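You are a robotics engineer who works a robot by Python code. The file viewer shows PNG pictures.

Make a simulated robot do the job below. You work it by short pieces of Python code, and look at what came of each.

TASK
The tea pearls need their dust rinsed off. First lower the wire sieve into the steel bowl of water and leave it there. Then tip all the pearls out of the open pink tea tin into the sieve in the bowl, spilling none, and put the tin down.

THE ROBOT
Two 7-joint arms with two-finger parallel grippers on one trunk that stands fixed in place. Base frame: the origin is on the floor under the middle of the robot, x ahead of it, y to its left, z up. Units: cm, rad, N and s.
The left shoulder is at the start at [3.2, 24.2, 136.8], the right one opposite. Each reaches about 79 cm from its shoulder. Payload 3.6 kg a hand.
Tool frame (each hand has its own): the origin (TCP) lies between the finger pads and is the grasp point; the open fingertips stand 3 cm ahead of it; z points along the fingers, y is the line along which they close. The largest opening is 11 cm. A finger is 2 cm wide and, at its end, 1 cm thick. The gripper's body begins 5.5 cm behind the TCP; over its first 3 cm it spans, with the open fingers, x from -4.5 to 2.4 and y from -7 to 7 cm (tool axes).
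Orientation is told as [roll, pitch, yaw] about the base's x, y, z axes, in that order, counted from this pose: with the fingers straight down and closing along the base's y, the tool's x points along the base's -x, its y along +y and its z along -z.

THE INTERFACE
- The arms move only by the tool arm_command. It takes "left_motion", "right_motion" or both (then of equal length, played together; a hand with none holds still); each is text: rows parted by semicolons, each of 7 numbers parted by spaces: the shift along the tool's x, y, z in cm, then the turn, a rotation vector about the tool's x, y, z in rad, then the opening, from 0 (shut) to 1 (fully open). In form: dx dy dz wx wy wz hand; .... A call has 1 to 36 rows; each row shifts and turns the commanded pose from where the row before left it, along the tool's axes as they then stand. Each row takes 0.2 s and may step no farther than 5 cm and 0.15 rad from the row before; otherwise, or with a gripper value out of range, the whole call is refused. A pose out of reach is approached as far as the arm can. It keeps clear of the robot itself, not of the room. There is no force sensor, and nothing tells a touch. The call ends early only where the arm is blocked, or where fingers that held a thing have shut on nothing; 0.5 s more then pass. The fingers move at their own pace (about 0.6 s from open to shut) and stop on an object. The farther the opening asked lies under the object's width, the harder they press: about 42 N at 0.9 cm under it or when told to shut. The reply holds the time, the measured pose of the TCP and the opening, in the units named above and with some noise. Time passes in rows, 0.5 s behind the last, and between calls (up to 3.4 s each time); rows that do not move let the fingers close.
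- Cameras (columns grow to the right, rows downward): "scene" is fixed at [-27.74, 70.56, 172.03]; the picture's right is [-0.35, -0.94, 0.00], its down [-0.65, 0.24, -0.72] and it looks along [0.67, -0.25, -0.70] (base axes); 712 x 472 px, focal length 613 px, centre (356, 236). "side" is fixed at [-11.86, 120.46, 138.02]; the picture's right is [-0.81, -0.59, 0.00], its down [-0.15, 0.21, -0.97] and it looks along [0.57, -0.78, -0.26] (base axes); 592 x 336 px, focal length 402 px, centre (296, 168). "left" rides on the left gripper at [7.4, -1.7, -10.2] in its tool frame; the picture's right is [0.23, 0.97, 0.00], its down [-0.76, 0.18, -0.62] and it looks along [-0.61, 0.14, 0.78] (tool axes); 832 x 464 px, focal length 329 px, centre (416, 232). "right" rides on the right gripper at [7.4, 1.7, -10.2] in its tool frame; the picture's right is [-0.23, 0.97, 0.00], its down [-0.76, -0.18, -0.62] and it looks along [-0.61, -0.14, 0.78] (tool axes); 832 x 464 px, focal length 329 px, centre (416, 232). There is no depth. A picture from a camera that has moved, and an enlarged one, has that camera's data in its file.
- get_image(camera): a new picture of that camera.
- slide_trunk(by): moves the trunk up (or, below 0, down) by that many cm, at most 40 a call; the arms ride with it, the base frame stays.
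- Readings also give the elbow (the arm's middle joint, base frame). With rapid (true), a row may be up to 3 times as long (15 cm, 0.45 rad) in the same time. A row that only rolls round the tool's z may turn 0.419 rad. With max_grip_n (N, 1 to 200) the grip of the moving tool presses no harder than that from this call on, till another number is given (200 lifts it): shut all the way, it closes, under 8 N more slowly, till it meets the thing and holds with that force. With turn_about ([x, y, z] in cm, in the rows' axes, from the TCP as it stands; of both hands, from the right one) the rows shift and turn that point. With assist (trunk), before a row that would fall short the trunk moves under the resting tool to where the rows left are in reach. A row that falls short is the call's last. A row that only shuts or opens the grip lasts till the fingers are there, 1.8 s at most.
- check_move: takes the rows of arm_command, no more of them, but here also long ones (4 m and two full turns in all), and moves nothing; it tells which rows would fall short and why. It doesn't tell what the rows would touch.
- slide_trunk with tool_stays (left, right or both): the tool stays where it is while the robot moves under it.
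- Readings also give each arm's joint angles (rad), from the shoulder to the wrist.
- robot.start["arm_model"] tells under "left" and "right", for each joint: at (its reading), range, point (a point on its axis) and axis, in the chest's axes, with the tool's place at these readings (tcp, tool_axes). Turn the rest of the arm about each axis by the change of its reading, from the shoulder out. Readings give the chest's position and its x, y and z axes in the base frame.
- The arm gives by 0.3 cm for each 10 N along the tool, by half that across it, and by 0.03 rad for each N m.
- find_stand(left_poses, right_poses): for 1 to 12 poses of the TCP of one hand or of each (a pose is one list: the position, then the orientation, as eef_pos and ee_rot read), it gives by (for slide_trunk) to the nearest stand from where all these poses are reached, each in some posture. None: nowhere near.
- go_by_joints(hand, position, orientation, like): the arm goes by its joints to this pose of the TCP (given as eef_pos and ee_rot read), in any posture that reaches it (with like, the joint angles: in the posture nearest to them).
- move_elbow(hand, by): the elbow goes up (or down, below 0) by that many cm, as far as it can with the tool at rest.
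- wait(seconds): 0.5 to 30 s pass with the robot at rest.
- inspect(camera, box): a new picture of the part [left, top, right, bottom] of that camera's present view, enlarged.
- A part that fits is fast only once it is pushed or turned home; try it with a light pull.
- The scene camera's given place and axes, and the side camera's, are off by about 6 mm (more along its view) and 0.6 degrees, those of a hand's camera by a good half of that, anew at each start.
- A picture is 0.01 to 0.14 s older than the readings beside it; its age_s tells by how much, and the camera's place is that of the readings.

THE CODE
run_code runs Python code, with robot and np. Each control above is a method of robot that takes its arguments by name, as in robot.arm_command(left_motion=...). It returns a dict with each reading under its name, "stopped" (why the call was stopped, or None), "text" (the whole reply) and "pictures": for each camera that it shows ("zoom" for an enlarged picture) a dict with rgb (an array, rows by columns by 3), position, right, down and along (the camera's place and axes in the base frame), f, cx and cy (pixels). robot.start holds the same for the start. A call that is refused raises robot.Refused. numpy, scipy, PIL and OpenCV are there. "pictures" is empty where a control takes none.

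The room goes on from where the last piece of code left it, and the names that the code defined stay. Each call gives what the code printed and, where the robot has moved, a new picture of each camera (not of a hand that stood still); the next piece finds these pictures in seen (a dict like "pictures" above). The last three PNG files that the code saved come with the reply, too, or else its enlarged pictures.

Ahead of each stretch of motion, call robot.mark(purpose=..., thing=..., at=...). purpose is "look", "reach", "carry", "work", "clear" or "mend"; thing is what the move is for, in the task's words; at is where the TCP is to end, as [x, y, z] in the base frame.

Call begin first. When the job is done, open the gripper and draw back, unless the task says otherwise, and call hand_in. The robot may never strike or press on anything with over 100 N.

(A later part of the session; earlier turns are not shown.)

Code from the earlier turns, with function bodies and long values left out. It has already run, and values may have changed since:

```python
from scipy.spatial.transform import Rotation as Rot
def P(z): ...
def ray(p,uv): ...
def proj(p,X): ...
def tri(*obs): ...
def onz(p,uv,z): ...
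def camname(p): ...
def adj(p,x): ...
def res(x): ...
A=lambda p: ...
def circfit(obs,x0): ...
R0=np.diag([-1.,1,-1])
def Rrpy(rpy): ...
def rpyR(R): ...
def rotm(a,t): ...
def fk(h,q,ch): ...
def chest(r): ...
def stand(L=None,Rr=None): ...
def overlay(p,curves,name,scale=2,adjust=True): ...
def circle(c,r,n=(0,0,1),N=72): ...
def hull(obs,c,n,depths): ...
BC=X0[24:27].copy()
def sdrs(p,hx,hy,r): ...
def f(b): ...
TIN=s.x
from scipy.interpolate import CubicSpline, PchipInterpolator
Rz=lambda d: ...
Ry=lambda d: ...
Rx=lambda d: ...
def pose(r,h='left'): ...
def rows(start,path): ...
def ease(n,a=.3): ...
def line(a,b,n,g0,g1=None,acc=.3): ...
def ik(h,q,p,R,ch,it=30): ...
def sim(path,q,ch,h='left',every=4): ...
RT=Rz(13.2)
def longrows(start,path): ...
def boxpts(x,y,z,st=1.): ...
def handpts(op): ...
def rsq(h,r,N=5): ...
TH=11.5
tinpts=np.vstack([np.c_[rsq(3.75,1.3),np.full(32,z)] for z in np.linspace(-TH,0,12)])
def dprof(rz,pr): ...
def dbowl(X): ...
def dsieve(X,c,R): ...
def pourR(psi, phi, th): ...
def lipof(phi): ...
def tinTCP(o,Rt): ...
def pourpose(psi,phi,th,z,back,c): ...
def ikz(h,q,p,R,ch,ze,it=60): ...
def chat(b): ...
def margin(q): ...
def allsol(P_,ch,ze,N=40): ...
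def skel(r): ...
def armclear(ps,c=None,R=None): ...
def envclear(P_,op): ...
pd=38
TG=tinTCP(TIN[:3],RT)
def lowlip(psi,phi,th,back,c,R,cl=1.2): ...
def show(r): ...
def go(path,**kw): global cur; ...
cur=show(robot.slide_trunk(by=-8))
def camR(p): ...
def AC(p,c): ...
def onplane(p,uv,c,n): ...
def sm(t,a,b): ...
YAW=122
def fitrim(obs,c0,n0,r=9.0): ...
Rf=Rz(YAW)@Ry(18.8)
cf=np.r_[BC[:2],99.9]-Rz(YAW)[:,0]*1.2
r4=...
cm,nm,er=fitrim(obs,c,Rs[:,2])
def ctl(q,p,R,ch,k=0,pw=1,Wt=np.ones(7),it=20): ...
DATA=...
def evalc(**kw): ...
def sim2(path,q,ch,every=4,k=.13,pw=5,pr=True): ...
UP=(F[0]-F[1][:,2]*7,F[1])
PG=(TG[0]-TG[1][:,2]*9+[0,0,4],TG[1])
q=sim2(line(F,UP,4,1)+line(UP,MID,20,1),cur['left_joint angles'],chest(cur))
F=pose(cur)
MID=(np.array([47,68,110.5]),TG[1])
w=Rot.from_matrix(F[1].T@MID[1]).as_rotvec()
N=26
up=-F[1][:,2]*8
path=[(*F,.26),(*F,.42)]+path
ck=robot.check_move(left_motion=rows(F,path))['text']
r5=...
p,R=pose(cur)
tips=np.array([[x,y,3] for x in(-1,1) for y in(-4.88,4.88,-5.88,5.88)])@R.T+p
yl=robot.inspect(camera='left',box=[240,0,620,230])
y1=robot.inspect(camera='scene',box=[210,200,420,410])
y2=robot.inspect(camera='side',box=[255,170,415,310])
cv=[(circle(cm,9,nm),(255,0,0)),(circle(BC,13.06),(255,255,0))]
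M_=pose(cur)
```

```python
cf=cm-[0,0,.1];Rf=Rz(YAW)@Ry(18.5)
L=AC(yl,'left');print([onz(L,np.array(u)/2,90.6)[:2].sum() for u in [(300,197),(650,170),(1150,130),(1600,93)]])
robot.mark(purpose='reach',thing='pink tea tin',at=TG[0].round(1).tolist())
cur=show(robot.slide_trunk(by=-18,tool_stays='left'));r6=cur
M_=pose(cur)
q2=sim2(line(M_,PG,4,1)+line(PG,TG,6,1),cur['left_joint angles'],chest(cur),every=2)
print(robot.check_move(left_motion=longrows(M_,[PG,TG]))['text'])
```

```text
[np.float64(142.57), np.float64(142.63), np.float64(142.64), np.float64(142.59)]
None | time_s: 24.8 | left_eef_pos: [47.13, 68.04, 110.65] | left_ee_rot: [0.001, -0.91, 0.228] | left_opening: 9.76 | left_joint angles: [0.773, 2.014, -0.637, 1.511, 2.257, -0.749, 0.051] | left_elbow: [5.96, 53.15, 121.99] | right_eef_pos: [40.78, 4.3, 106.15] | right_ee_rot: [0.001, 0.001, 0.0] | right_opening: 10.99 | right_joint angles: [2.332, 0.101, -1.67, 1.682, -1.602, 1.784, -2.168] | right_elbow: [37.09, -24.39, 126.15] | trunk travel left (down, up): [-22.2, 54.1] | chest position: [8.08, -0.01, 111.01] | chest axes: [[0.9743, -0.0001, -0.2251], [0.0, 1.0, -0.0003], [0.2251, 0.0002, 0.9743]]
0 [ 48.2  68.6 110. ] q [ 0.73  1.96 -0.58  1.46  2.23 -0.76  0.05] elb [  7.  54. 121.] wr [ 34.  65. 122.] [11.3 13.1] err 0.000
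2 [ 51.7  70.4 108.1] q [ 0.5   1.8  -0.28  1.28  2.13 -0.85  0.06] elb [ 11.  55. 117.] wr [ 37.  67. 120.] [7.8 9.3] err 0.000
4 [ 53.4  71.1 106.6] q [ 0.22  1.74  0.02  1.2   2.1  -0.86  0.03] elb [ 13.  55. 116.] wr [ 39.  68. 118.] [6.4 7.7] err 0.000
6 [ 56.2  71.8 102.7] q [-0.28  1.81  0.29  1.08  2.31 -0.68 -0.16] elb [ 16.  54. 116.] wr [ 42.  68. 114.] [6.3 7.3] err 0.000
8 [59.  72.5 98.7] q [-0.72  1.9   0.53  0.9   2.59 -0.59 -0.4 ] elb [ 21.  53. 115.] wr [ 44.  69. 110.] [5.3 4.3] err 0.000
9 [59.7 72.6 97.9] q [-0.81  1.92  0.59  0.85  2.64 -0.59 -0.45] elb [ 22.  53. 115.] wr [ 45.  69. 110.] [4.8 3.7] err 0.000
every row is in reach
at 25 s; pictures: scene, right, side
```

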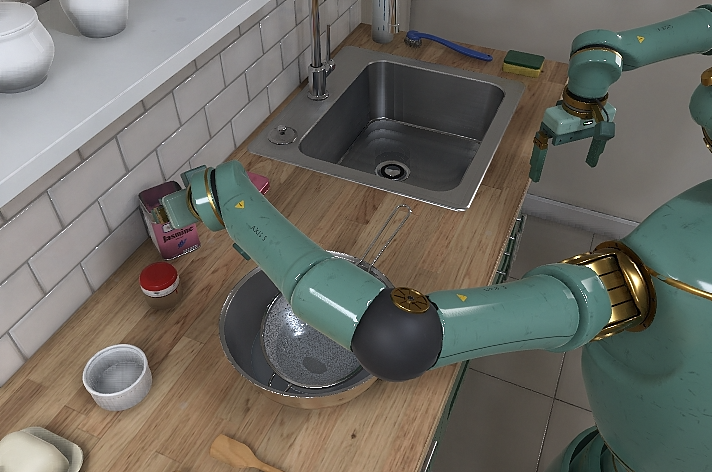

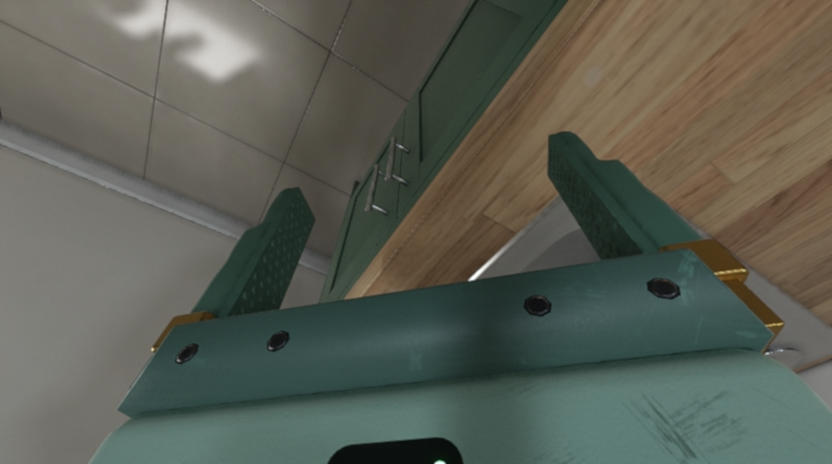

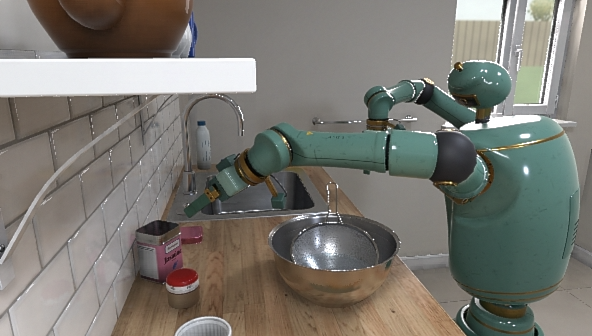

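```python
TG=tinTCP(TIN[:3]-RT[:,1]*.12,RT)
PG=(np.array([54.4,71.25,105.0]),TG[1])
path=line(M_,PG,7,.9)
for k,pw in((0,5),(.13,5),(.3,3),(.3,1)):
    q,wv,em=sim2(path,cur['left_joint angles'],chest(cur),k=k,pw=pw,pr=False);q2,wv2,em2=sim2(line(PG,TG,8,1),q,chest(cur),k=k,pw=pw,pr=False);print(k,pw,q,wv,'|',q2,wv2)
print([envclear(p[:2],9.9) for p in path[::2]+line(PG,TG,4,1)])
robot.mark(purpose='reach',thing='pink tea tin',at=TG[0].round(1).tolist())
r7=go(path)
print(armclear(fk('left',cur['left_joint angles'],chest(cur))[2],cf,Rf))
for k,pw in((0,5),(.13,5),(.3,3),(.3,1)): print(sim2(line(pose(cur),TG,8,1),cur['left_joint angles'],chest(cur),k=k,pw=pw,pr=False))
```

```text
0 5 [ 0.028  1.752  0.135  1.17   2.142 -0.795 -0.016] 6.0 | [-0.798  1.921  0.573  0.854  2.651 -0.583 -0.447] 3.7
0.13 5 [ 0.017  1.74   0.164  1.17   2.123 -0.809 -0.005] 5.7 | [-0.813  1.913  0.607  0.854  2.619 -0.59  -0.43 ] 3.6
0.3 3 [ 0.827  1.386 -0.127  1.17   1.715 -1.229  0.157] -1.0 | [ 1.084  1.115 -0.206  0.854  1.505 -1.172 -0.076] -3.7
0.3 1 [ 0.844  1.405 -0.176  1.17   1.735 -1.204  0.153] -0.6 | [ 1.078  1.099 -0.164  0.854  1.48  -1.191 -0.077] -3.9
[{'timer': 11.2, 'wall': 13.2, 'counter': 16.4, 'bowl': 3.7}, {'timer': 9.3, 'wall': 10.6, 'counter': 14.5, 'bowl': 1.8}, {'timer': 7.4, 'wall': 7.9, 'counter': 12.5, 'bowl': 1.8}, {'timer': 6.9, 'wall': 6.2, 'counter': 11.2, 'bowl': 1.9}, {'timer': 6.4, 'wall': 5.4, 'counter': 9.8, 'bowl': 2.2}, {'timer': 5.5, 'wall': 3.9, 'counter': 7.6, 'bowl': 4.2}, {'timer': 3.7, 'wall': 2.5, 'counter': 5.4, 'bowl': 6.6}, {'timer': 3.1, 'wall': 1.6, 'counter': 4.1, 'bowl': 6.2}]
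None | time_s: 26.7 | left_eef_pos: [54.37, 71.29, 104.83] | left_ee_rot: [-0.001, -0.91, 0.228] | left_opening: 9.76 | left_joint angles: [0.058, 1.761, 0.096, 1.173, 2.162, -0.785, -0.03] | left_elbow: [14.03, 54.86, 116.31] | right_eef_pos: [40.98, 4.33, 106.09] | right_ee_rot: [0.001, 0.001, 0.0] | right_opening: 10.99 | right_joint angles: [2.334, 0.101, -1.669, 1.682, -1.6, 1.787, -2.168] | right_elbow: [37.34, -24.53, 125.98] | left joints allow a turn about the tool's z of: [2.967, -3.491] | trunk travel left (down, up): [-22.2, 54.1] | chest position: [8.15, 0.0, 110.94] | chest axes: [[0.974, 0.0, -0.2267], [-0.0001, 1.0, -0.0002], [0.2267, 0.0002, 0.974]]
[6.4 8. ]
(array([-0.784,  1.92 ,  0.558,  0.859,  2.654, -0.581, -0.448]), np.float64(3.7), np.float64(1.370067179521362e-05))
(array([-0.797,  1.913,  0.589,  0.859,  2.625, -0.587, -0.432]), np.float64(3.7), np.float64(1.3280421004263608e-05))
(array([-0.818,  1.903,  0.638,  0.859,  2.581, -0.597, -0.408]), np.float64(3.6), np.float64(1.3068706801614928e-05))
(array([-0.815,  1.905,  0.631,  0.859,  2.587, -0.596, -0.411]), np.float64(3.6), np.float64(1.472255417175567e-05))
at 27 s; pictures: scene, left, side
```

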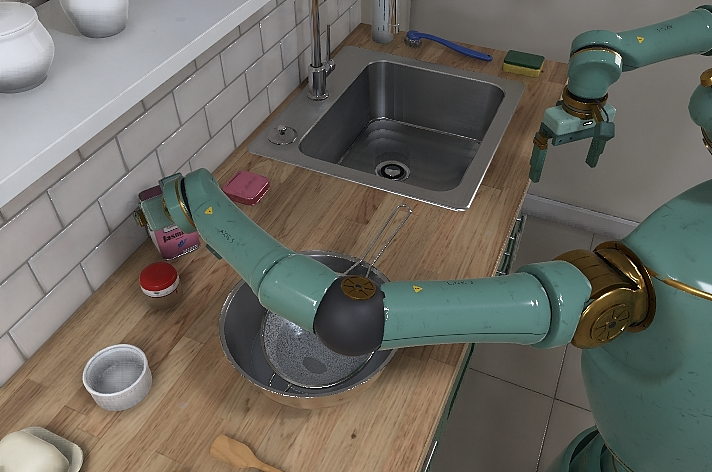

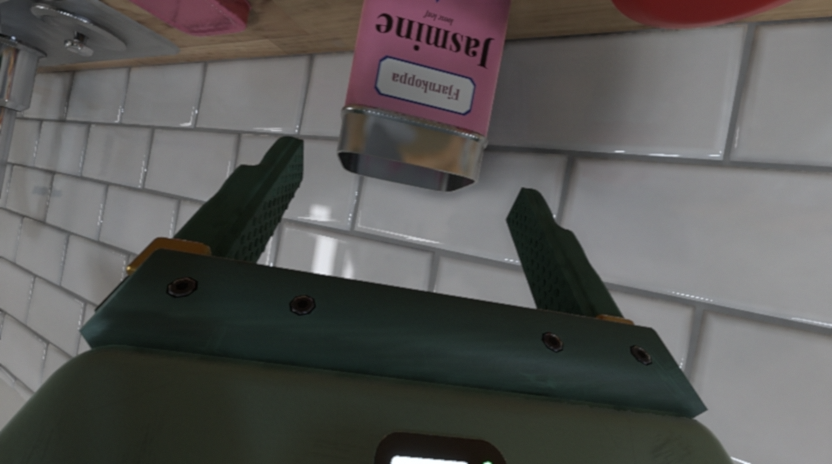

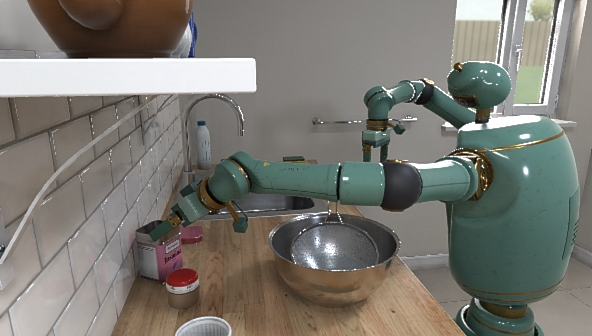

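```python
V7=dict(seen)
gT=(np.array([-1.1,0,-4.0]),Ry(-(90-pd))@R0);TG=tinTCP(TIN[:3]-RT[:,1]*.12,RT)
Lr=seen['left'];p,R=pose(cur)
print('tin sides in tool frame (raw cam)',[ (R.T@(onplane(Lr,uv,TIN[:3]-RT[:,0]*2.4,RT[:,0])-p))[1].round(2) for uv in [(353,55),(498,70)]])
print('finger tips',[(R.T@(onplane(Lr,uv,p+R[:,2]*3,R[:,2])-p)).round(2) for uv in [(303,140),(303,175),(521,188),(506,220)]])
qG=sim2(line(pose(cur),TG,8,1),cur['left_joint angles'],chest(cur),pr=False)[0];CH=chest(cur)
hp=handpts(7.5)@gT[1].T+gT[0]
def tinof(P_): Rt=P_[1]@gT[1].T;return P_[0]-Rt@gT[0],Rt
def clr(P_):
    o,Rt=tinof(P_);Xt=tinpts@Rt.T+o;Xh=hp@Rt.T+o
    return round(float(min(dbowl(Xt),dsieve(Xt,cf,Rf))),1),round(float(min(dbowl(Xh),dsieve(Xh,cf,Rf))),1)
def carry(a,b,N,g=0,t0=.12,tz=.55):
    w=Rot.from_matrix(a[1].T@b[1]).as_rotvec();out=[]
    for t in (np.arange(N)+1)/N:
        s=sm(t,t0,1);pp=a[0]+(b[0]-a[0])*[s,s,sm(t,0,tz)]
        out.append((pp,a[1]@Rot.from_rotvec(w*sm(t,.4,1)).as_matrix(),g))
    return out
zl=PchipInterpolator([30,45,60,75,90,105,115,125],[114.5,111.8,109,106.2,103.4,101.4,101.6,102.8])
bk=PchipInterpolator([30,60,90,125],[2.0,1.0,.5,.5])
for psi,phi in ((315,-30),(322,-30),(330,-30),(338,-30),(322,-22),(330,-22),(338,-22),(330,-38),(338,-38)):
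    P0=pourpose(psi,phi,30,zl(30),bk(30),cf)
    cp=carry(TG,P0,22);pp=[(*pourpose(psi,phi,th,zl(th),bk(th),cf),0) for th in np.linspace(32,125,40)]
    out=[]
    for k,pw in((0,5),(.13,5),(.1,3)):
        q=qG;mm=np.ones(7)*9;em=0;wc=99
        for p,R,g in cp+pp:
            q,e,ps=ctl(q,p,R,CH,k=k,pw=pw);mm=np.minimum(mm,margin(q));em=max(em,e);wc=min(wc,armclear(ps,cf,Rf).min())
        qe=q.copy()
        q,wv,em2=sim2(pp[::-3]+cp[::-1],q,CH,k=k,pw=pw,pr=False)
        print(psi,phi,k,'err %.3f'%em,mm.round(2),wc,'end',qe.round(2),'| back',wv,'%.3f'%em2)
```

```text
tin sides in tool frame (raw cam) [np.float64(-4.04), np.float64(3.28)]
finger tips [array([ 0.64, -5.14,  3.  ]), array([-1.05, -5.1 ,  3.  ]), array([0.58, 4.77, 3.  ]), array([-1.31,  4.82,  3.  ])]
315 -30 0 err 0.000 [0.39 0.   1.62 0.11 0.19 0.68 2.3 ] 3.2 end [ 0.16  2.57 -0.43  2.4   2.08 -2.18  0.71] | back -1.2 0.000
315 -30 0.13 err 0.365 [0.   0.65 0.36 0.06 0.   0.   2.19] -5.0 end [-1.15  1.05  1.51  2.45  1.47 -2.86  0.16] | back 1.2 0.365
315 -30 0.1 err 0.365 [0.   0.65 0.37 0.06 0.   0.   2.19] -5.0 end [-1.15  1.05  1.51  2.45  1.47 -2.86  0.16] | back 0.9 0.365
322 -30 0 err 0.000 [0.39 0.   1.62 0.18 0.25 0.63 2.25] 2.9 end [ 0.1   2.57 -0.4   2.32  2.22 -2.24  0.75] | back -0.3 0.000
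322 -30 0.13 err 0.446 [0.   0.65 0.34 0.13 0.   0.   2.09] -4.8 end [-1.15  1.04  1.5   2.39  1.46 -2.86  0.18] | back 0.8 0.446
322 -30 0.1 err 0.446 [0.   0.65 0.34 0.13 0.   0.   2.09] -4.8 end [-1.15  1.04  1.5   2.39  1.46 -2.86  0.18] | back 0.5 0.446
330 -30 0 err 0.000 [0.39 0.   1.63 0.24 0.26 0.57 2.2 ] 3.0 end [ 0.04  2.57 -0.38  2.22  2.38 -2.3   0.8 ] | back 0.3 0.000
330 -30 0.13 err 0.539 [0.   0.65 0.32 0.2  0.   0.   1.97] -4.8 end [-1.15  1.05  1.48  2.3   1.46 -2.86  0.21] | back 0.2 0.539
330 -30 0.1 err 0.539 [0.   0.65 0.32 0.2  0.   0.   1.97] -4.9 end [-1.15  1.05  1.48  2.3   1.46 -2.86  0.21] | back -0.2 0.539
338 -30 0 err 0.000 [0.39 0.   1.64 0.3  0.26 0.51 2.15] 3.5 end [-0.02  2.57 -0.38  2.12  2.53 -2.35  0.85] | back 0.8 0.000
338 -30 0.13 err 0.631 [0.   0.65 0.3  0.23 0.   0.   1.85] -5.1 end [-1.15  1.07  1.47  2.21  1.47 -2.86  0.25] | back -0.0 0.631
338 -30 0.1 err 0.631 [0.   0.65 0.3  0.23 0.   0.   1.85] -5.1 end [-1.15  1.07  1.47  2.21  1.47 -2.86  0.25] | back -0.4 0.631
322 -22 0 err 0.000 [0.39 0.   1.63 0.27 0.12 0.64 2.39] 3.7 end [ 0.07  2.57 -0.39  2.22  2.32 -2.22  0.61] | back -0.7 0.000
322 -22 0.13 err 0.506 [0.   0.65 0.33 0.23 0.   0.   2.14] -4.9 end [-1.15  1.08  1.5   2.29  1.52 -2.86  0.13] | back 1.5 0.506
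322 -22 0.1 err 0.506 [0.   0.65 0.33 0.23 0.   0.   2.14] -4.9 end [-1.15  1.08  1.5   2.29  1.52 -2.86  0.13] | back 1.4 0.506
330 -22 0 err 0.000 [0.39 0.   1.62 0.34 0.19 0.58 2.34] 4.1 end [ 0.01  2.57 -0.39  2.13  2.46 -2.28  0.66] | back 0.0 0.000
330 -22 0.13 err 0.596 [0.   0.65 0.31 0.29 0.   0.   2.04] -4.7 end [-1.15  1.1   1.48  2.19  1.53 -2.86  0.18] | back 1.1 0.596
330 -22 0.1 err 0.596 [0.   0.65 0.31 0.29 0.   0.   2.04] -4.7 end [-1.15  1.1   1.48  2.19  1.53 -2.86  0.18] | back 0.9 0.596
338 -22 0 err 0.000 [0.39 0.   1.63 0.39 0.25 0.52 2.3 ] 4.1 end [-0.04  2.57 -0.39  2.03  2.61 -2.34  0.7 ] | back 0.5 0.000
338 -22 0.13 err 0.684 [0.   0.65 0.3  0.23 0.   0.   1.92] -4.9 end [-1.15  1.15  1.46  2.05  1.56 -2.86  0.24] | back 0.7 0.684
338 -22 0.1 err 0.684 [0.   0.65 0.3  0.22 0.   0.   1.92] -5.0 end [-1.15  1.15  1.46  2.05  1.56 -2.86  0.24] | back 0.6 0.684
330 -38 0 err 0.000 [0.39 0.   1.63 0.14 0.26 0.53 2.03] 1.9 end [ 0.06  2.57 -0.38  2.32  2.32 -2.33  0.97] | back 0.7 0.000
330 -38 0.13 err 0.485 [0.   0.65 0.33 0.1  0.05 0.   1.91] -5.1 end [-1.15  1.    1.47  2.41  1.38 -2.86  0.26] | back 0.2 0.485
330 -38 0.1 err 0.485 [0.   0.65 0.33 0.1  0.03 0.   1.9 ] -5.1 end [-1.15  1.    1.47  2.41  1.38 -2.86  0.26] | back -0.2 0.485
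338 -38 0 err 0.000 [0.39 0.   1.65 0.2  0.26 0.47 1.98] 1.9 end [-0.    2.57 -0.36  2.22  2.48 -2.39  1.02] | back 1.1 0.000
338 -38 0.13 err 0.581 [0.   0.65 0.29 0.14 0.06 0.   1.77] -5.0 end [-1.15  1.01  1.46  2.33  1.38 -2.86  0.28] | back -0.4 0.581
338 -38 0.1 err 0.581 [0.   0.65 0.3  0.14 0.04 0.   1.77] -5.0 end [-1.15  1.01  1.46  2.33  1.38 -2.86  0.28] | back -0.7 0.581
at 27 s; pictures: none, as the robot has not moved
```

```python
TG=tinTCP(TIN[:3]-RT[:,1]*.25,RT)
F_=pose(r4);w=Rot.from_matrix(F_[1].T@MID[1]).as_rotvec();N=26;path5=[];up=-F_[1][:,2]*8
for t in (np.arange(N)+1)/N:
    u=sm(t,-.02,.22);s=float(np.interp(t,np.linspace(.13,1,41),np.r_[0,ease(40,.25)]))
    path5.append((F_[0]+up*u+(MID[0]-F_[0]-up)*s,F_[1]@Rot.from_rotvec(w*s).as_matrix(),0))
DATA=DATA[:4]+[(r4,path5,r5),(r6,line(pose(r6),pose(r7),7,0),r7)]
for k,pw in((0,5),(.13,5),(.1,3),(.2,7),(.3,9),(.4,11),(.6,15)): print(k,pw,evalc(k=k,pw=pw))
MODELS=((0,5),(.13,5),(.2,7),(.4,11))
def spline_path(keys,ts,N,g=0,acc=.12):
    P_=PchipInterpolator(ts,np.array([k[0] for k in keys]));R_0=keys[0][1]
    Wv=PchipInterpolator(ts,np.array([Rot.from_matrix(k[1]@R_0.T).as_rotvec() for k in keys]))
    return [(P_(t),Rot.from_rotvec(Wv(t)).as_matrix()@R_0,g) for t in ease(N,acc)]
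psi,phi=330,-25
P0=pourpose(psi,phi,30,zl(30),bk(30),cf);print(P0[0])
pp=[(*pourpose(psi,phi,th,zl(th),bk(th),cf),0) for th in np.linspace(32,125,40)]
for nm,keys in {
 'a':[TG,(TG[0]+[-1,-1,8],TG[1]),(np.array([55,69,114.]),TG[1]),(np.array([40,62,117.]),TG[1]),P0],
 'b':[TG,(TG[0]+[-.5,-1.5,8],TG[1]),(np.array([56,66,114.]),TG[1]),(np.array([40,60,117.]),TG[1]),P0],
 'c':[TG,(TG[0]+[-.5,-2,8],TG[1]),(np.array([56,64,113.]),TG[1]),(np.array([40,59,116.]),TG[1]),P0]}.items():
    cp=spline_path(keys,[0,.17,.36,.65,1],24)
    print(nm,min(min(clr(p[:2])) for p in cp))
    for k,pw in MODELS:
        q=qG;mm=np.ones(7)*9;em=0;wc=[];q2m=9
        for p,R,g in cp+pp:
            q,e,ps=ctl(q,p,R,CH,k=k,pw=pw);mm=np.minimum(mm,margin(q));em=max(em,e);wc.append(armclear(ps,cf,Rf).min());q2m=min(q2m,q[1])
        print('  ',k,'err %.3f'%em,mm.round(2),min(wc),np.argmin(wc),'q2min %.2f'%q2m,'end',q.round(2))
sim2(cp+pp,qG,CH)
print([clr(p[:2]) for p in pp[::3]])
```

```text
0 5 [1.9, 0.2, 4.2, -0.4, 0.0, -0.7]
0.13 5 [-0.2, -0.7, -0.2, -0.5, -0.1, -1.1]
0.1 3 [-0.2, -0.7, -0.1, -0.9, -0.1, -1.2]
0.2 7 [-0.4, -0.7, -0.4, -0.2, -0.0, -1.0]
0.3 9 [-0.5, -0.8, -0.5, 0.1, -0.0, -1.0]
0.4 11 [-0.5, -0.7, -0.4, 0.2, -0.0, -0.9]
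0.6 15 [-0.2, -0.6, -0.0, 0.3, -0.0, -0.8]
[ 18.793  60.746 113.745]
a 3.2
   0 err 0.000 [0.41 0.   1.65 0.3  0.25 0.57 2.29] 3.6 63 q2min 1.82 end [ 0.03  2.57 -0.38  2.17  2.44 -2.29  0.72]
   0.13 err 0.000 [0.41 0.03 1.67 0.3  0.26 0.51 2.24] 3.6 63 q2min 1.70 end [ 0.04  2.53 -0.37  2.17  2.47 -2.36  0.76]
   0.2 err 0.576 [0.   0.66 0.31 0.25 0.   0.   1.84] -5.1 14 q2min 0.96 end [-1.15  1.08  1.49  2.24  1.51 -2.86  0.19]
   0.4 err 0.576 [0.   0.66 0.31 0.25 0.   0.   1.84] -5.1 14 q2min 0.96 end [-1.15  1.08  1.49  2.24  1.51 -2.86  0.19]
b 3.2
   0 err 0.000 [0.41 0.   1.65 0.3  0.24 0.57 2.29] 3.6 63 q2min 1.91 end [ 0.03  2.57 -0.38  2.17  2.44 -2.29  0.72]
   0.13 err 0.000 [0.4  0.03 1.67 0.3  0.26 0.5  2.24] 3.6 63 q2min 1.81 end [ 0.04  2.53 -0.37  2.17  2.47 -2.36  0.76]
   0.2 err 0.000 [0.4  0.05 1.68 0.3  0.27 0.46 2.21] 3.6 63 q2min 1.78 end [ 0.05  2.51 -0.36  2.17  2.48 -2.4   0.79]
   0.4 err 0.000 [0.4  0.07 1.68 0.3  0.27 0.42 2.18] 3.6 63 q2min 1.75 end [ 0.06  2.49 -0.36  2.17  2.51 -2.44  0.82]
c 3.2
   0 err 0.000 [0.41 0.   1.65 0.3  0.24 0.57 2.29] 3.6 63 q2min 1.91 end [ 0.03  2.57 -0.38  2.17  2.44 -2.29  0.72]
   0.13 err 0.000 [0.41 0.03 1.67 0.3  0.26 0.51 2.24] 3.6 63 q2min 1.86 end [ 0.04  2.53 -0.37  2.17  2.46 -2.35  0.76]
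   0.2 err 0.000 [0.4  0.05 1.67 0.3  0.26 0.47 2.21] 3.6 63 q2min 1.84 end [ 0.05  2.51 -0.36  2.17  2.48 -2.4   0.79]
   0.4 err 0.000 [0.4  0.07 1.68 0.3  0.27 0.42 2.18] 3.6 63 q2min 1.80 end [ 0.06  2.49 -0.36  2.17  2.51 -2.44  0.82]
0 [59.6 72.3 98.8] q [-0.75  1.91  0.56  0.88  2.58 -0.6  -0.39] elb [ 21.  53. 115.] wr [ 45.  69. 111.] [5.2 4.4] err 0.000
4 [ 59.1  70.1 106.7] q [-0.38  1.92  0.4   1.01  2.35 -0.74 -0.09] elb [ 19.  53. 119.] wr [ 44.  67. 118.] [ 7.6 10.9] err 0.000
8 [ 55.9  63.9 113.1] q [ 0.17  1.9   0.11  1.38  2.03 -0.9   0.35] elb [ 14.  54. 121.] wr [ 41.  61. 125.] [ 9.7 12.6] err 0.000
12 [ 46.6  59.9 115.5] q [ 0.97  2.   -0.52  1.77  2.   -1.01  0.54] elb [  4.  53. 121.] wr [ 32.  57. 127.] [12.3 14.4] err 0.000
16 [ 35.5  59.  115.9] q [ 1.33  2.29 -0.83  1.98  2.22 -1.06  0.36] elb [ -6.  49. 121.] wr [ 21.  56. 128.] [16.2 17.4] err 0.000
20 [ 24.4  59.7 114.9] q [ 1.47  2.46 -0.88  1.95  2.52 -1.51  0.06] elb [-11.  46. 120.] wr [ 13.  57. 130.] [17.6 20.1] err 0.000
24 [ 18.8  60.7 113.6] q [ 1.49  2.51 -0.89  1.92  2.58 -1.78 -0.06] elb [-12.  44. 120.] wr [ 11.  58. 131.] [17.9 21.1] err 0.000
28 [ 19.2  60.5 113. ] q [ 1.42  2.48 -0.85  1.97  2.51 -1.86  0.02] elb [-11.  45. 121.] wr [ 14.  56. 131.] [17.8 20.8] err 0.000
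32 [ 19.6  60.3 112.4] q [ 1.34  2.45 -0.81  2.02  2.45 -1.93  0.11] elb [ -9.  46. 122.] wr [ 17.  55. 130.] [17.7 20.5] err 0.000
36 [ 20.1  60.  111.6] q [ 1.24  2.43 -0.77  2.08  2.4  -1.99  0.2 ] elb [ -8.  46. 124.] wr [ 20.  53. 129.] [17.6 20. ] err 0.000
40 [ 20.8  59.6 110.8] q [ 1.11  2.4  -0.73  2.13  2.36 -2.05  0.29] elb [ -5.  47. 126.] wr [ 23.  51. 128.] [17.4 19.4] err 0.000
44 [ 21.6  59.1 109.9] q [ 0.96  2.38 -0.68  2.17  2.33 -2.11  0.4 ] elb [ -2.  47. 128.] wr [ 26.  49. 125.] [17.2 18.1] err 0.000
48 [ 22.4  58.7 108.9] q [ 0.77  2.37 -0.63  2.2   2.31 -2.16  0.51] elb [  1.  47. 130.] wr [ 29.  47. 123.] [17.  14.5] err 0.000
52 [ 23.2  58.2 107.9] q [ 0.56  2.37 -0.56  2.22  2.31 -2.21  0.61] elb [  5.  47. 131.] wr [ 32.  46. 120.] [16.7 10.7] err 0.000
56 [ 24.1  57.7 107.8] q [ 0.35  2.4  -0.47  2.21  2.35 -2.25  0.69] elb [ 10.  46. 133.] wr [ 34.  45. 117.] [16.6  7.5] err 0.000
60 [ 25.   57.2 108.4] q [ 0.15  2.47 -0.4   2.19  2.41 -2.31  0.74] elb [ 14.  44. 134.] wr [ 36.  43. 115.] [16.6  4.9] err 0.000
63 [ 25.7  56.7 109.5] q [ 0.04  2.53 -0.37  2.17  2.46 -2.35  0.76] elb [ 17.  43. 135.] wr [ 38.  43. 114.] [16.8  3.6] err 0.000
[(3.0, 8.0), (2.5, 7.4), (2.1, 6.9), (1.9, 6.4), (1.6, 6.0), (1.3, 5.7), (1.1, 5.5), (1.0, 5.4), (1.0, 5.4), (1.1, 3.9), (1.5, 2.6), (2.8, 2.0), (4.4, 1.7), (6.1, 1.7)]
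at 27 s; pictures: none, as the robot has not moved
```

```python
path=line(pose(cur),TG,9,.9)
ck=robot.check_move(left_motion=rows(pose(cur),path))['text'];print(ck,envclear(TG,9.9))
wv=min(sim2(path,cur['left_joint angles'],chest(cur),k=k,pw=pw,pr=False)[1] for k,pw in MODELS);print(wv)
if ck=='every row is in reach' and wv>2.5:
    robot.mark(purpose='reach',thing='pink tea tin',at=TG[0].round(1).tolist())
    r8=go(path+[(*TG,.9),(*TG,0)],max_grip_n=22)
    print(armclear(fk('left',cur['left_joint angles'],chest(cur))[2],cf,Rf))
    y2=robot.inspect(camera='side',box=[110,160,410,330])
```

```text
every row is in reach {'timer': 3.3, 'wall': 1.8, 'counter': 4.4, 'bowl': 6.3}
3.9
None | time_s: 30.3 | left_eef_pos: [59.77, 72.38, 98.35] | left_ee_rot: [-0.004, -0.905, 0.24] | left_opening: 7.39 | left_joint angles: [-0.735, 1.916, 0.527, 0.887, 2.604, -0.579, -0.396] | left_elbow: [21.47, 53.0, 115.25] | right_eef_pos: [40.99, 4.35, 106.08] | right_ee_rot: [0.001, 0.002, -0.002] | right_opening: 10.99 | right_joint angles: [2.334, 0.101, -1.669, 1.681, -1.6, 1.787, -2.169] | right_elbow: [37.34, -24.53, 125.98] | left joints allow a turn about the tool's z of: [2.793, -3.491] | trunk travel left (down, up): [-22.2, 54.1] | chest position: [8.16, 0.02, 110.94] | chest axes: [[0.974, 0.0, -0.2267], [-0.0001, 1.0, -0.0004], [0.2267, 0.0004, 0.974]]
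[5.2 4.2]
at 30 s; pictures: scene, left, side, 560_zoom.png
```

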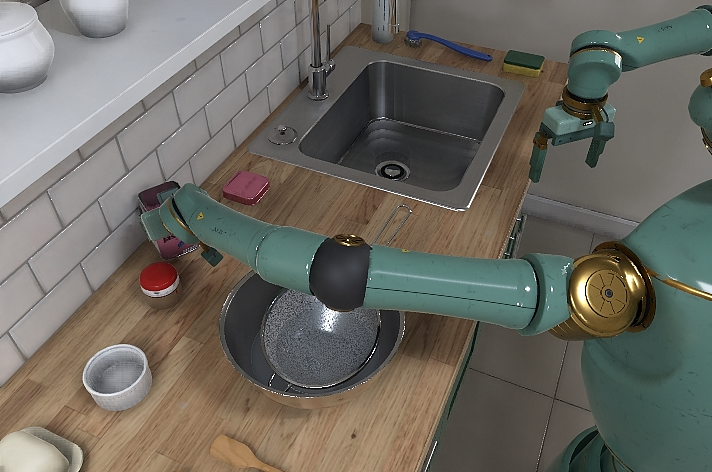

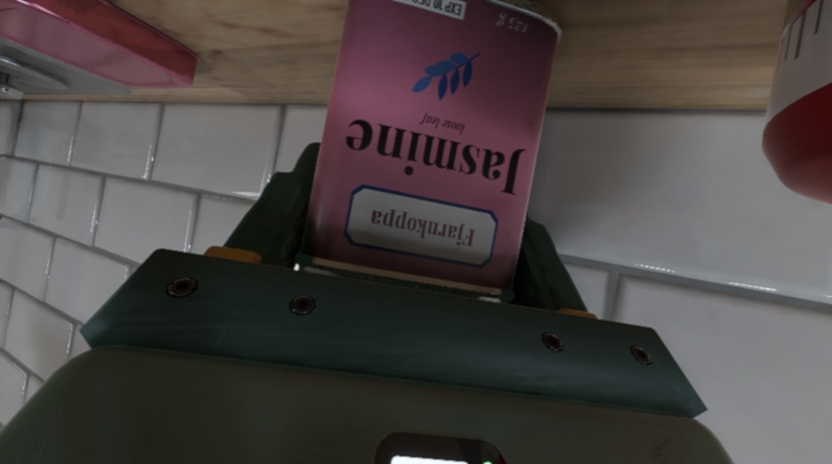

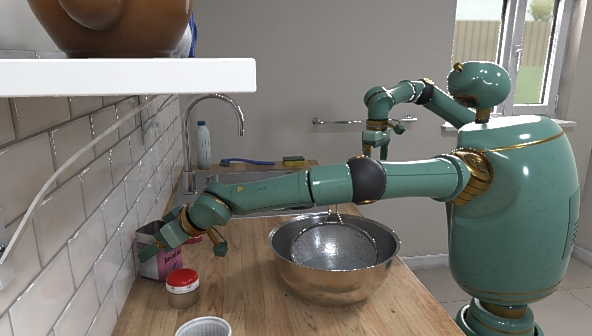

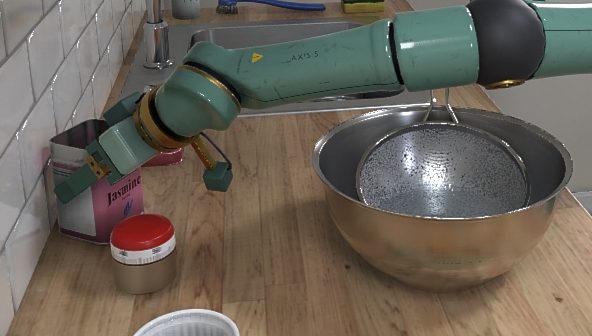

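```python
V8=dict(seen);TGm=pose(cur)
RTm=Rz(13.6);gT=(RTm.T@(TGm[0]-TIN[:3])*[1,0,1],RTm.T@TGm[1]);print(gT[0]);hp=handpts(7.5)@gT[1].T+gT[0]
psi,phi=330,-25
P0=pourpose(psi,phi,30,zl(30)+.5,bk(30),cf)
pp=[(*pourpose(psi,phi,th,zl(th),bk(th),cf),0) for th in np.linspace(40,125,12)]
keys=[TGm,(TGm[0]+[-.5,-2,8],TGm[1]),(np.array([56,63.5,113.]),TGm[1]),(np.array([40,58.5,116.5]),TGm[1]),P0]
cp=spline_path(keys,[0,.17,.36,.65,1],24,acc=.15)
ck=robot.check_move(left_motion=longrows(TGm,cp+pp))['text'];print(ck)
res_=[sim2(cp,cur['left_joint angles'],chest(cur),k=k,pw=pw,pr=False) for k,pw in MODELS];print(res_)
mc=min(min(clr(p[:2])) for p in cp);print(mc)
if ck=='every row is in reach' and min(r[1] for r in res_)>3 and mc>2.5:
    robot.mark(purpose='carry',thing='pink tea tin',at=P0[0].round(1).tolist())
    r9=go(cp)
```

```text
[-0.943 -0.    -3.854]
every row is in reach
[(array([ 1.393,  2.566, -0.902,  1.893,  2.638, -1.663, -0.168]), np.float64(4.6), np.float64(9.757416324357324e-05)), (array([ 1.478,  2.509, -0.878,  1.893,  2.617, -1.774, -0.07 ]), np.float64(4.5), np.float64(9.383143218697202e-05)), (array([ 1.499,  2.495, -0.873,  1.893,  2.614, -1.803, -0.045]), np.float64(4.5), np.float64(6.988418531121616e-05)), (array([ 1.53 ,  2.474, -0.867,  1.893,  2.61 , -1.845, -0.01 ]), np.float64(4.5), np.float64(6.683470537864084e-05))]
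3.6
None | time_s: 35.6 | left_eef_pos: [18.82, 60.87, 113.97] | left_ee_rot: [0.229, -0.413, -0.236] | left_opening: 7.39 | left_joint angles: [1.649, 2.405, -0.855, 1.892, 2.616, -2.004, 0.11] | left_elbow: [-11.09, 46.73, 115.99] | right_eef_pos: [40.96, 4.34, 106.09] | right_ee_rot: [0.001, 0.002, -0.002] | right_opening: 10.99 | right_joint angles: [2.334, 0.101, -1.669, 1.681, -1.6, 1.787, -2.169] | right_elbow: [37.34, -24.53, 125.98] | left joints allow a turn about the tool's z of: [3.665, -3.142] | trunk travel left (down, up): [-22.2, 54.1] | chest position: [8.13, 0.02, 110.93] | chest axes: [[0.974, -0.0001, -0.2266], [0.0, 1.0, -0.0004], [0.2266, 0.0004, 0.974]]
at 36 s; pictures: scene, left, side
```

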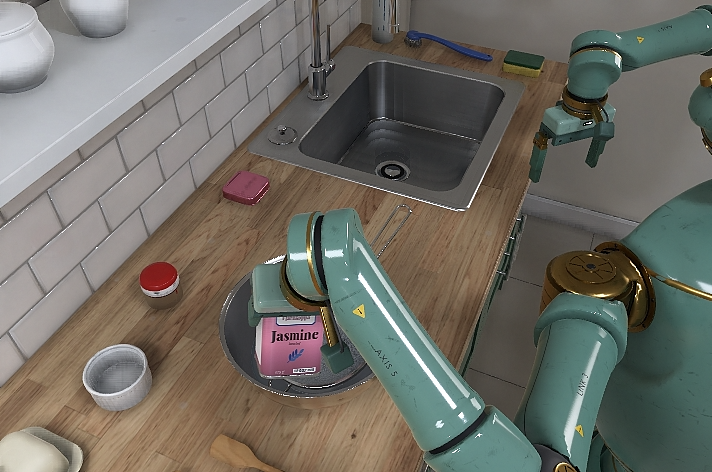

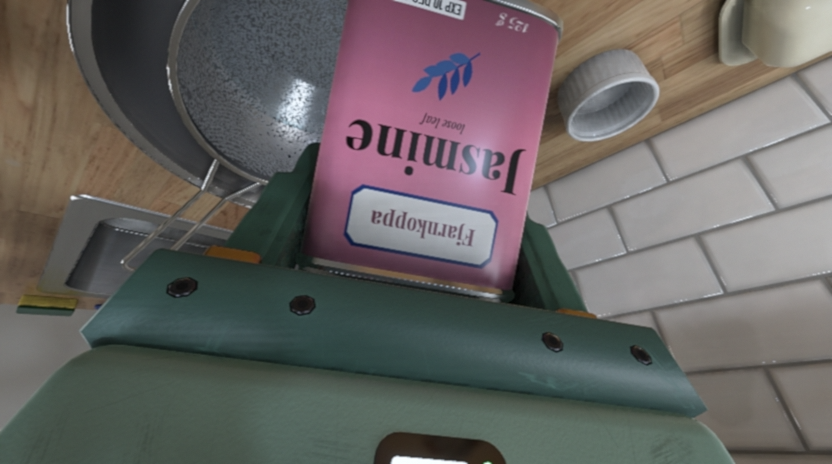

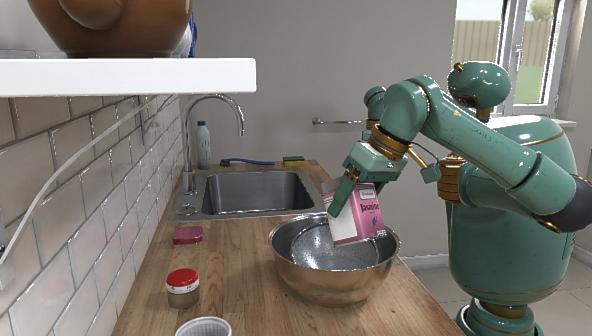

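```python
V9=dict(seen)
y1=robot.inspect(camera='scene',box=[210,240,420,410]);y2=robot.inspect(camera='side',box=[265,150,415,290])
o,Rt=tinof(pose(cur));tp=np.vstack([np.c_[rsq(3.7,1.3),np.full(32,z)] for z in(0,-TH)])@Rt.T+o
lip=o+Rt@lipof(phi);print('lip',lip,'sieve',cf)
cv=[(circle(cf,9,Rf[:,2]),(255,0,0)),(circle(BC,13.06),(255,255,0)),(tp,(0,255,255)),(np.linspace(lip,lip-[0,0,22],23),(0,255,0))]
overlay(y1,cv,'o1.png');overlay(y2,cv,'o2.png',scale=3);overlay(seen['left'],cv,'o3.png',adjust=False)
```

```text
lip [ 24.092  57.013 114.671] sieve [26.013 55.867 99.881]
at 36 s; pictures: o1.png, o2.png, o3.png
```

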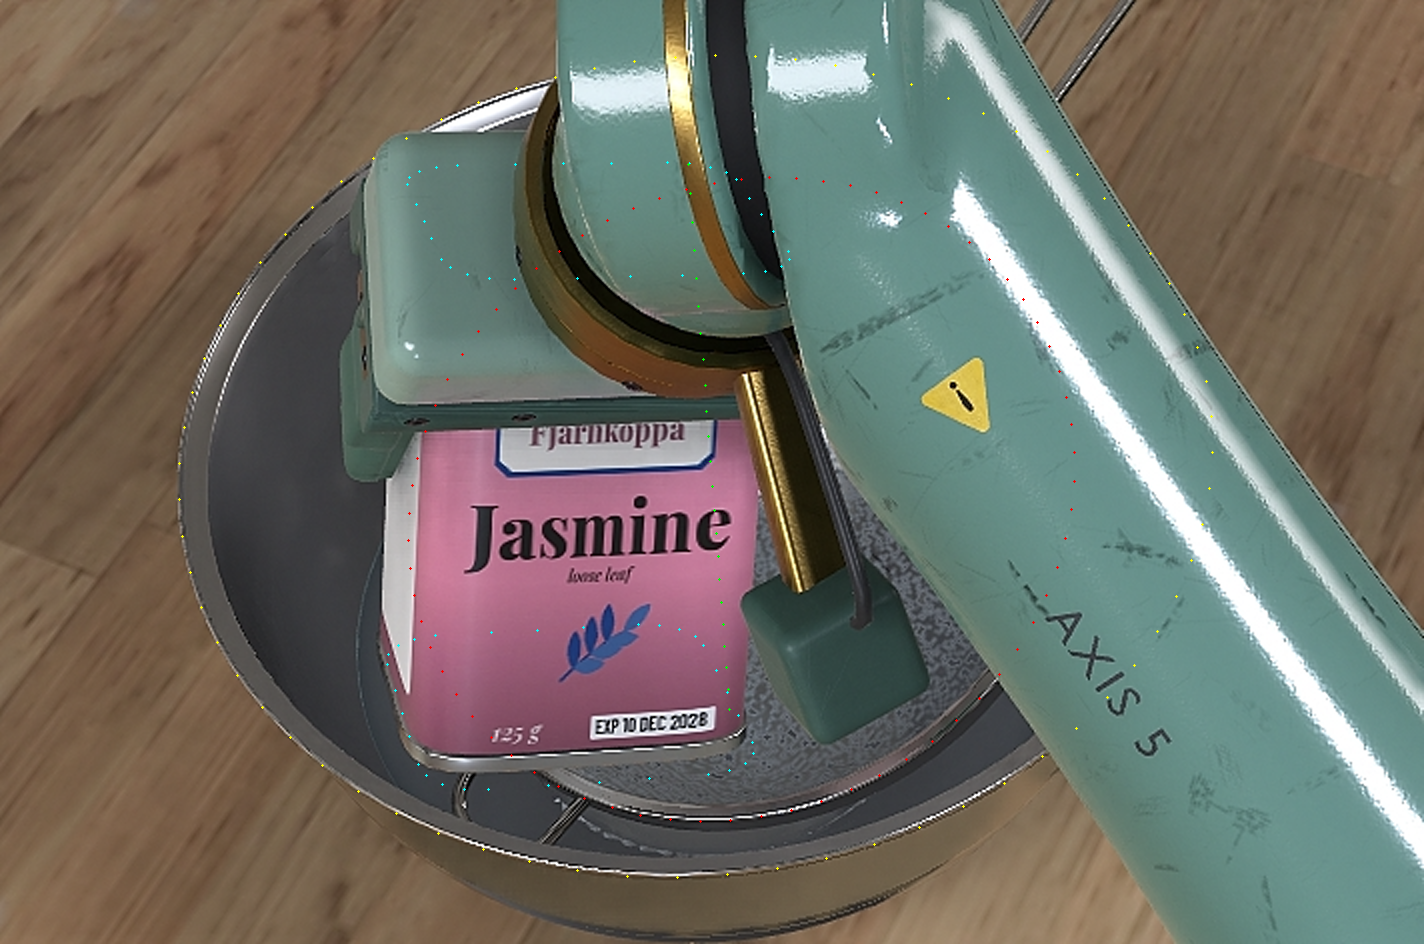

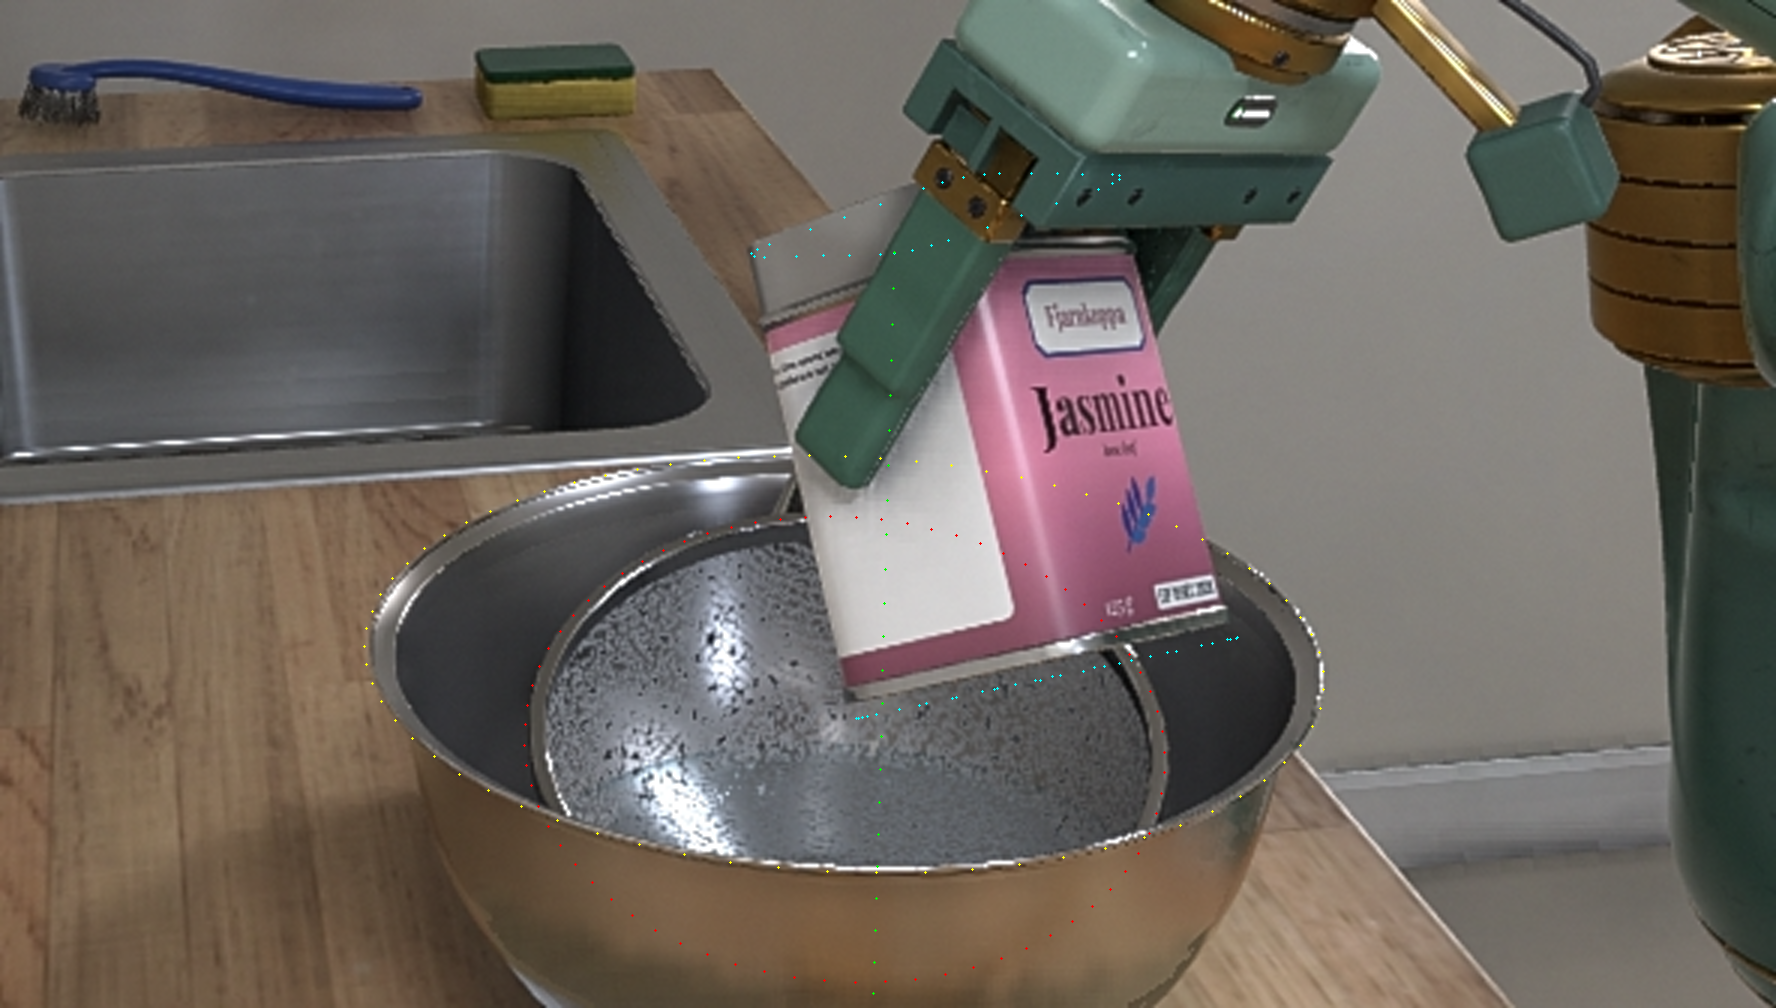

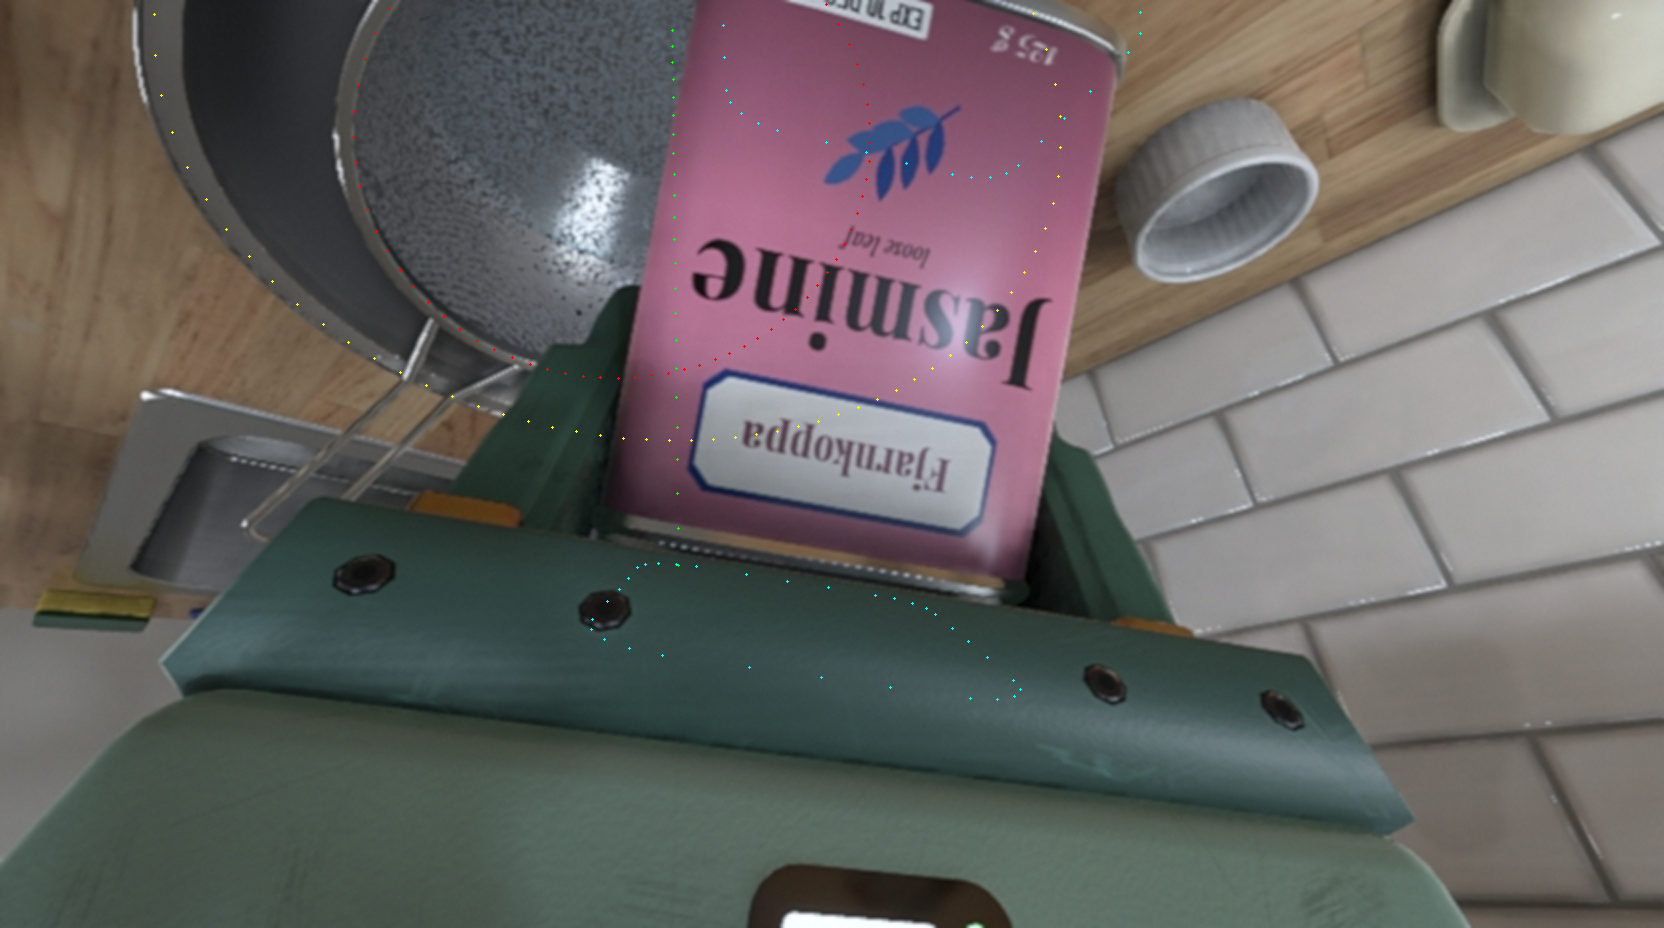

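```python
ths=30+np.cumsum(np.array([2,4,5,5,5,5,4.5,4,3.5,3,2.5,2,2,1.5,1.5,1.5,1.2,.8]))
path=[(*pourpose(psi,phi,th,zl(th),bk(th),cf),0) for th in ths];print(ths[-1],[clr(p[:2]) for p in path[::2]])
rest=[(*pourpose(psi,phi,th,zl(th),bk(th),cf),0) for th in np.linspace(90,125,6)]
ck=robot.check_move(left_motion=longrows(pose(cur),path+rest))['text'];print(ck)
if ck=='every row is in reach':
    robot.mark(purpose='work',thing='tea pearls from the pink tea tin into the sieve',at=rest[-1][0].round(1).tolist())
    r10=go(path)
    o,Rt=tinof(pose(cur));print('lip',o+Rt@lipof(phi))
    y1=robot.inspect(camera='scene',box=[210,240,420,410]);y2=robot.inspect(camera='side',box=[265,170,415,290])
```

```text
84.0 [(3.0, 8.2), (2.4, 7.4), (1.9, 6.7), (1.6, 6.1), (1.3, 5.8), (1.2, 5.6), (1.1, 5.6), (1.0, 5.5), (1.0, 5.5)]
every row is in reach
None | time_s: 40.1 | left_eef_pos: [22.12, 58.89, 109.56] | left_ee_rot: [0.501, 0.496, -0.217] | left_opening: 7.39 | left_joint angles: [0.894, 2.349, -0.642, 2.182, 2.353, -2.199, 0.494] | left_elbow: [-0.92, 47.78, 128.19] | right_eef_pos: [40.99, 4.34, 106.07] | right_ee_rot: [0.001, 0.002, -0.002] | right_opening: 10.99 | right_joint angles: [2.335, 0.101, -1.669, 1.681, -1.6, 1.789, -2.169] | right_elbow: [36.99, -24.51, 126.09] | left joints allow a turn about the tool's z of: [3.84, -2.618] | trunk travel left (down, up): [-22.2, 54.1] | chest position: [8.25, 0.03, 110.78] | chest axes: [[0.9738, -0.0001, -0.2276], [0.0, 1.0, -0.0004], [0.2276, 0.0004, 0.9738]]
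lip [ 25.575  56.134 104.698]
at 41 s; pictures: scene, left, side, 569_zoom.png, 570_zoom.png
```

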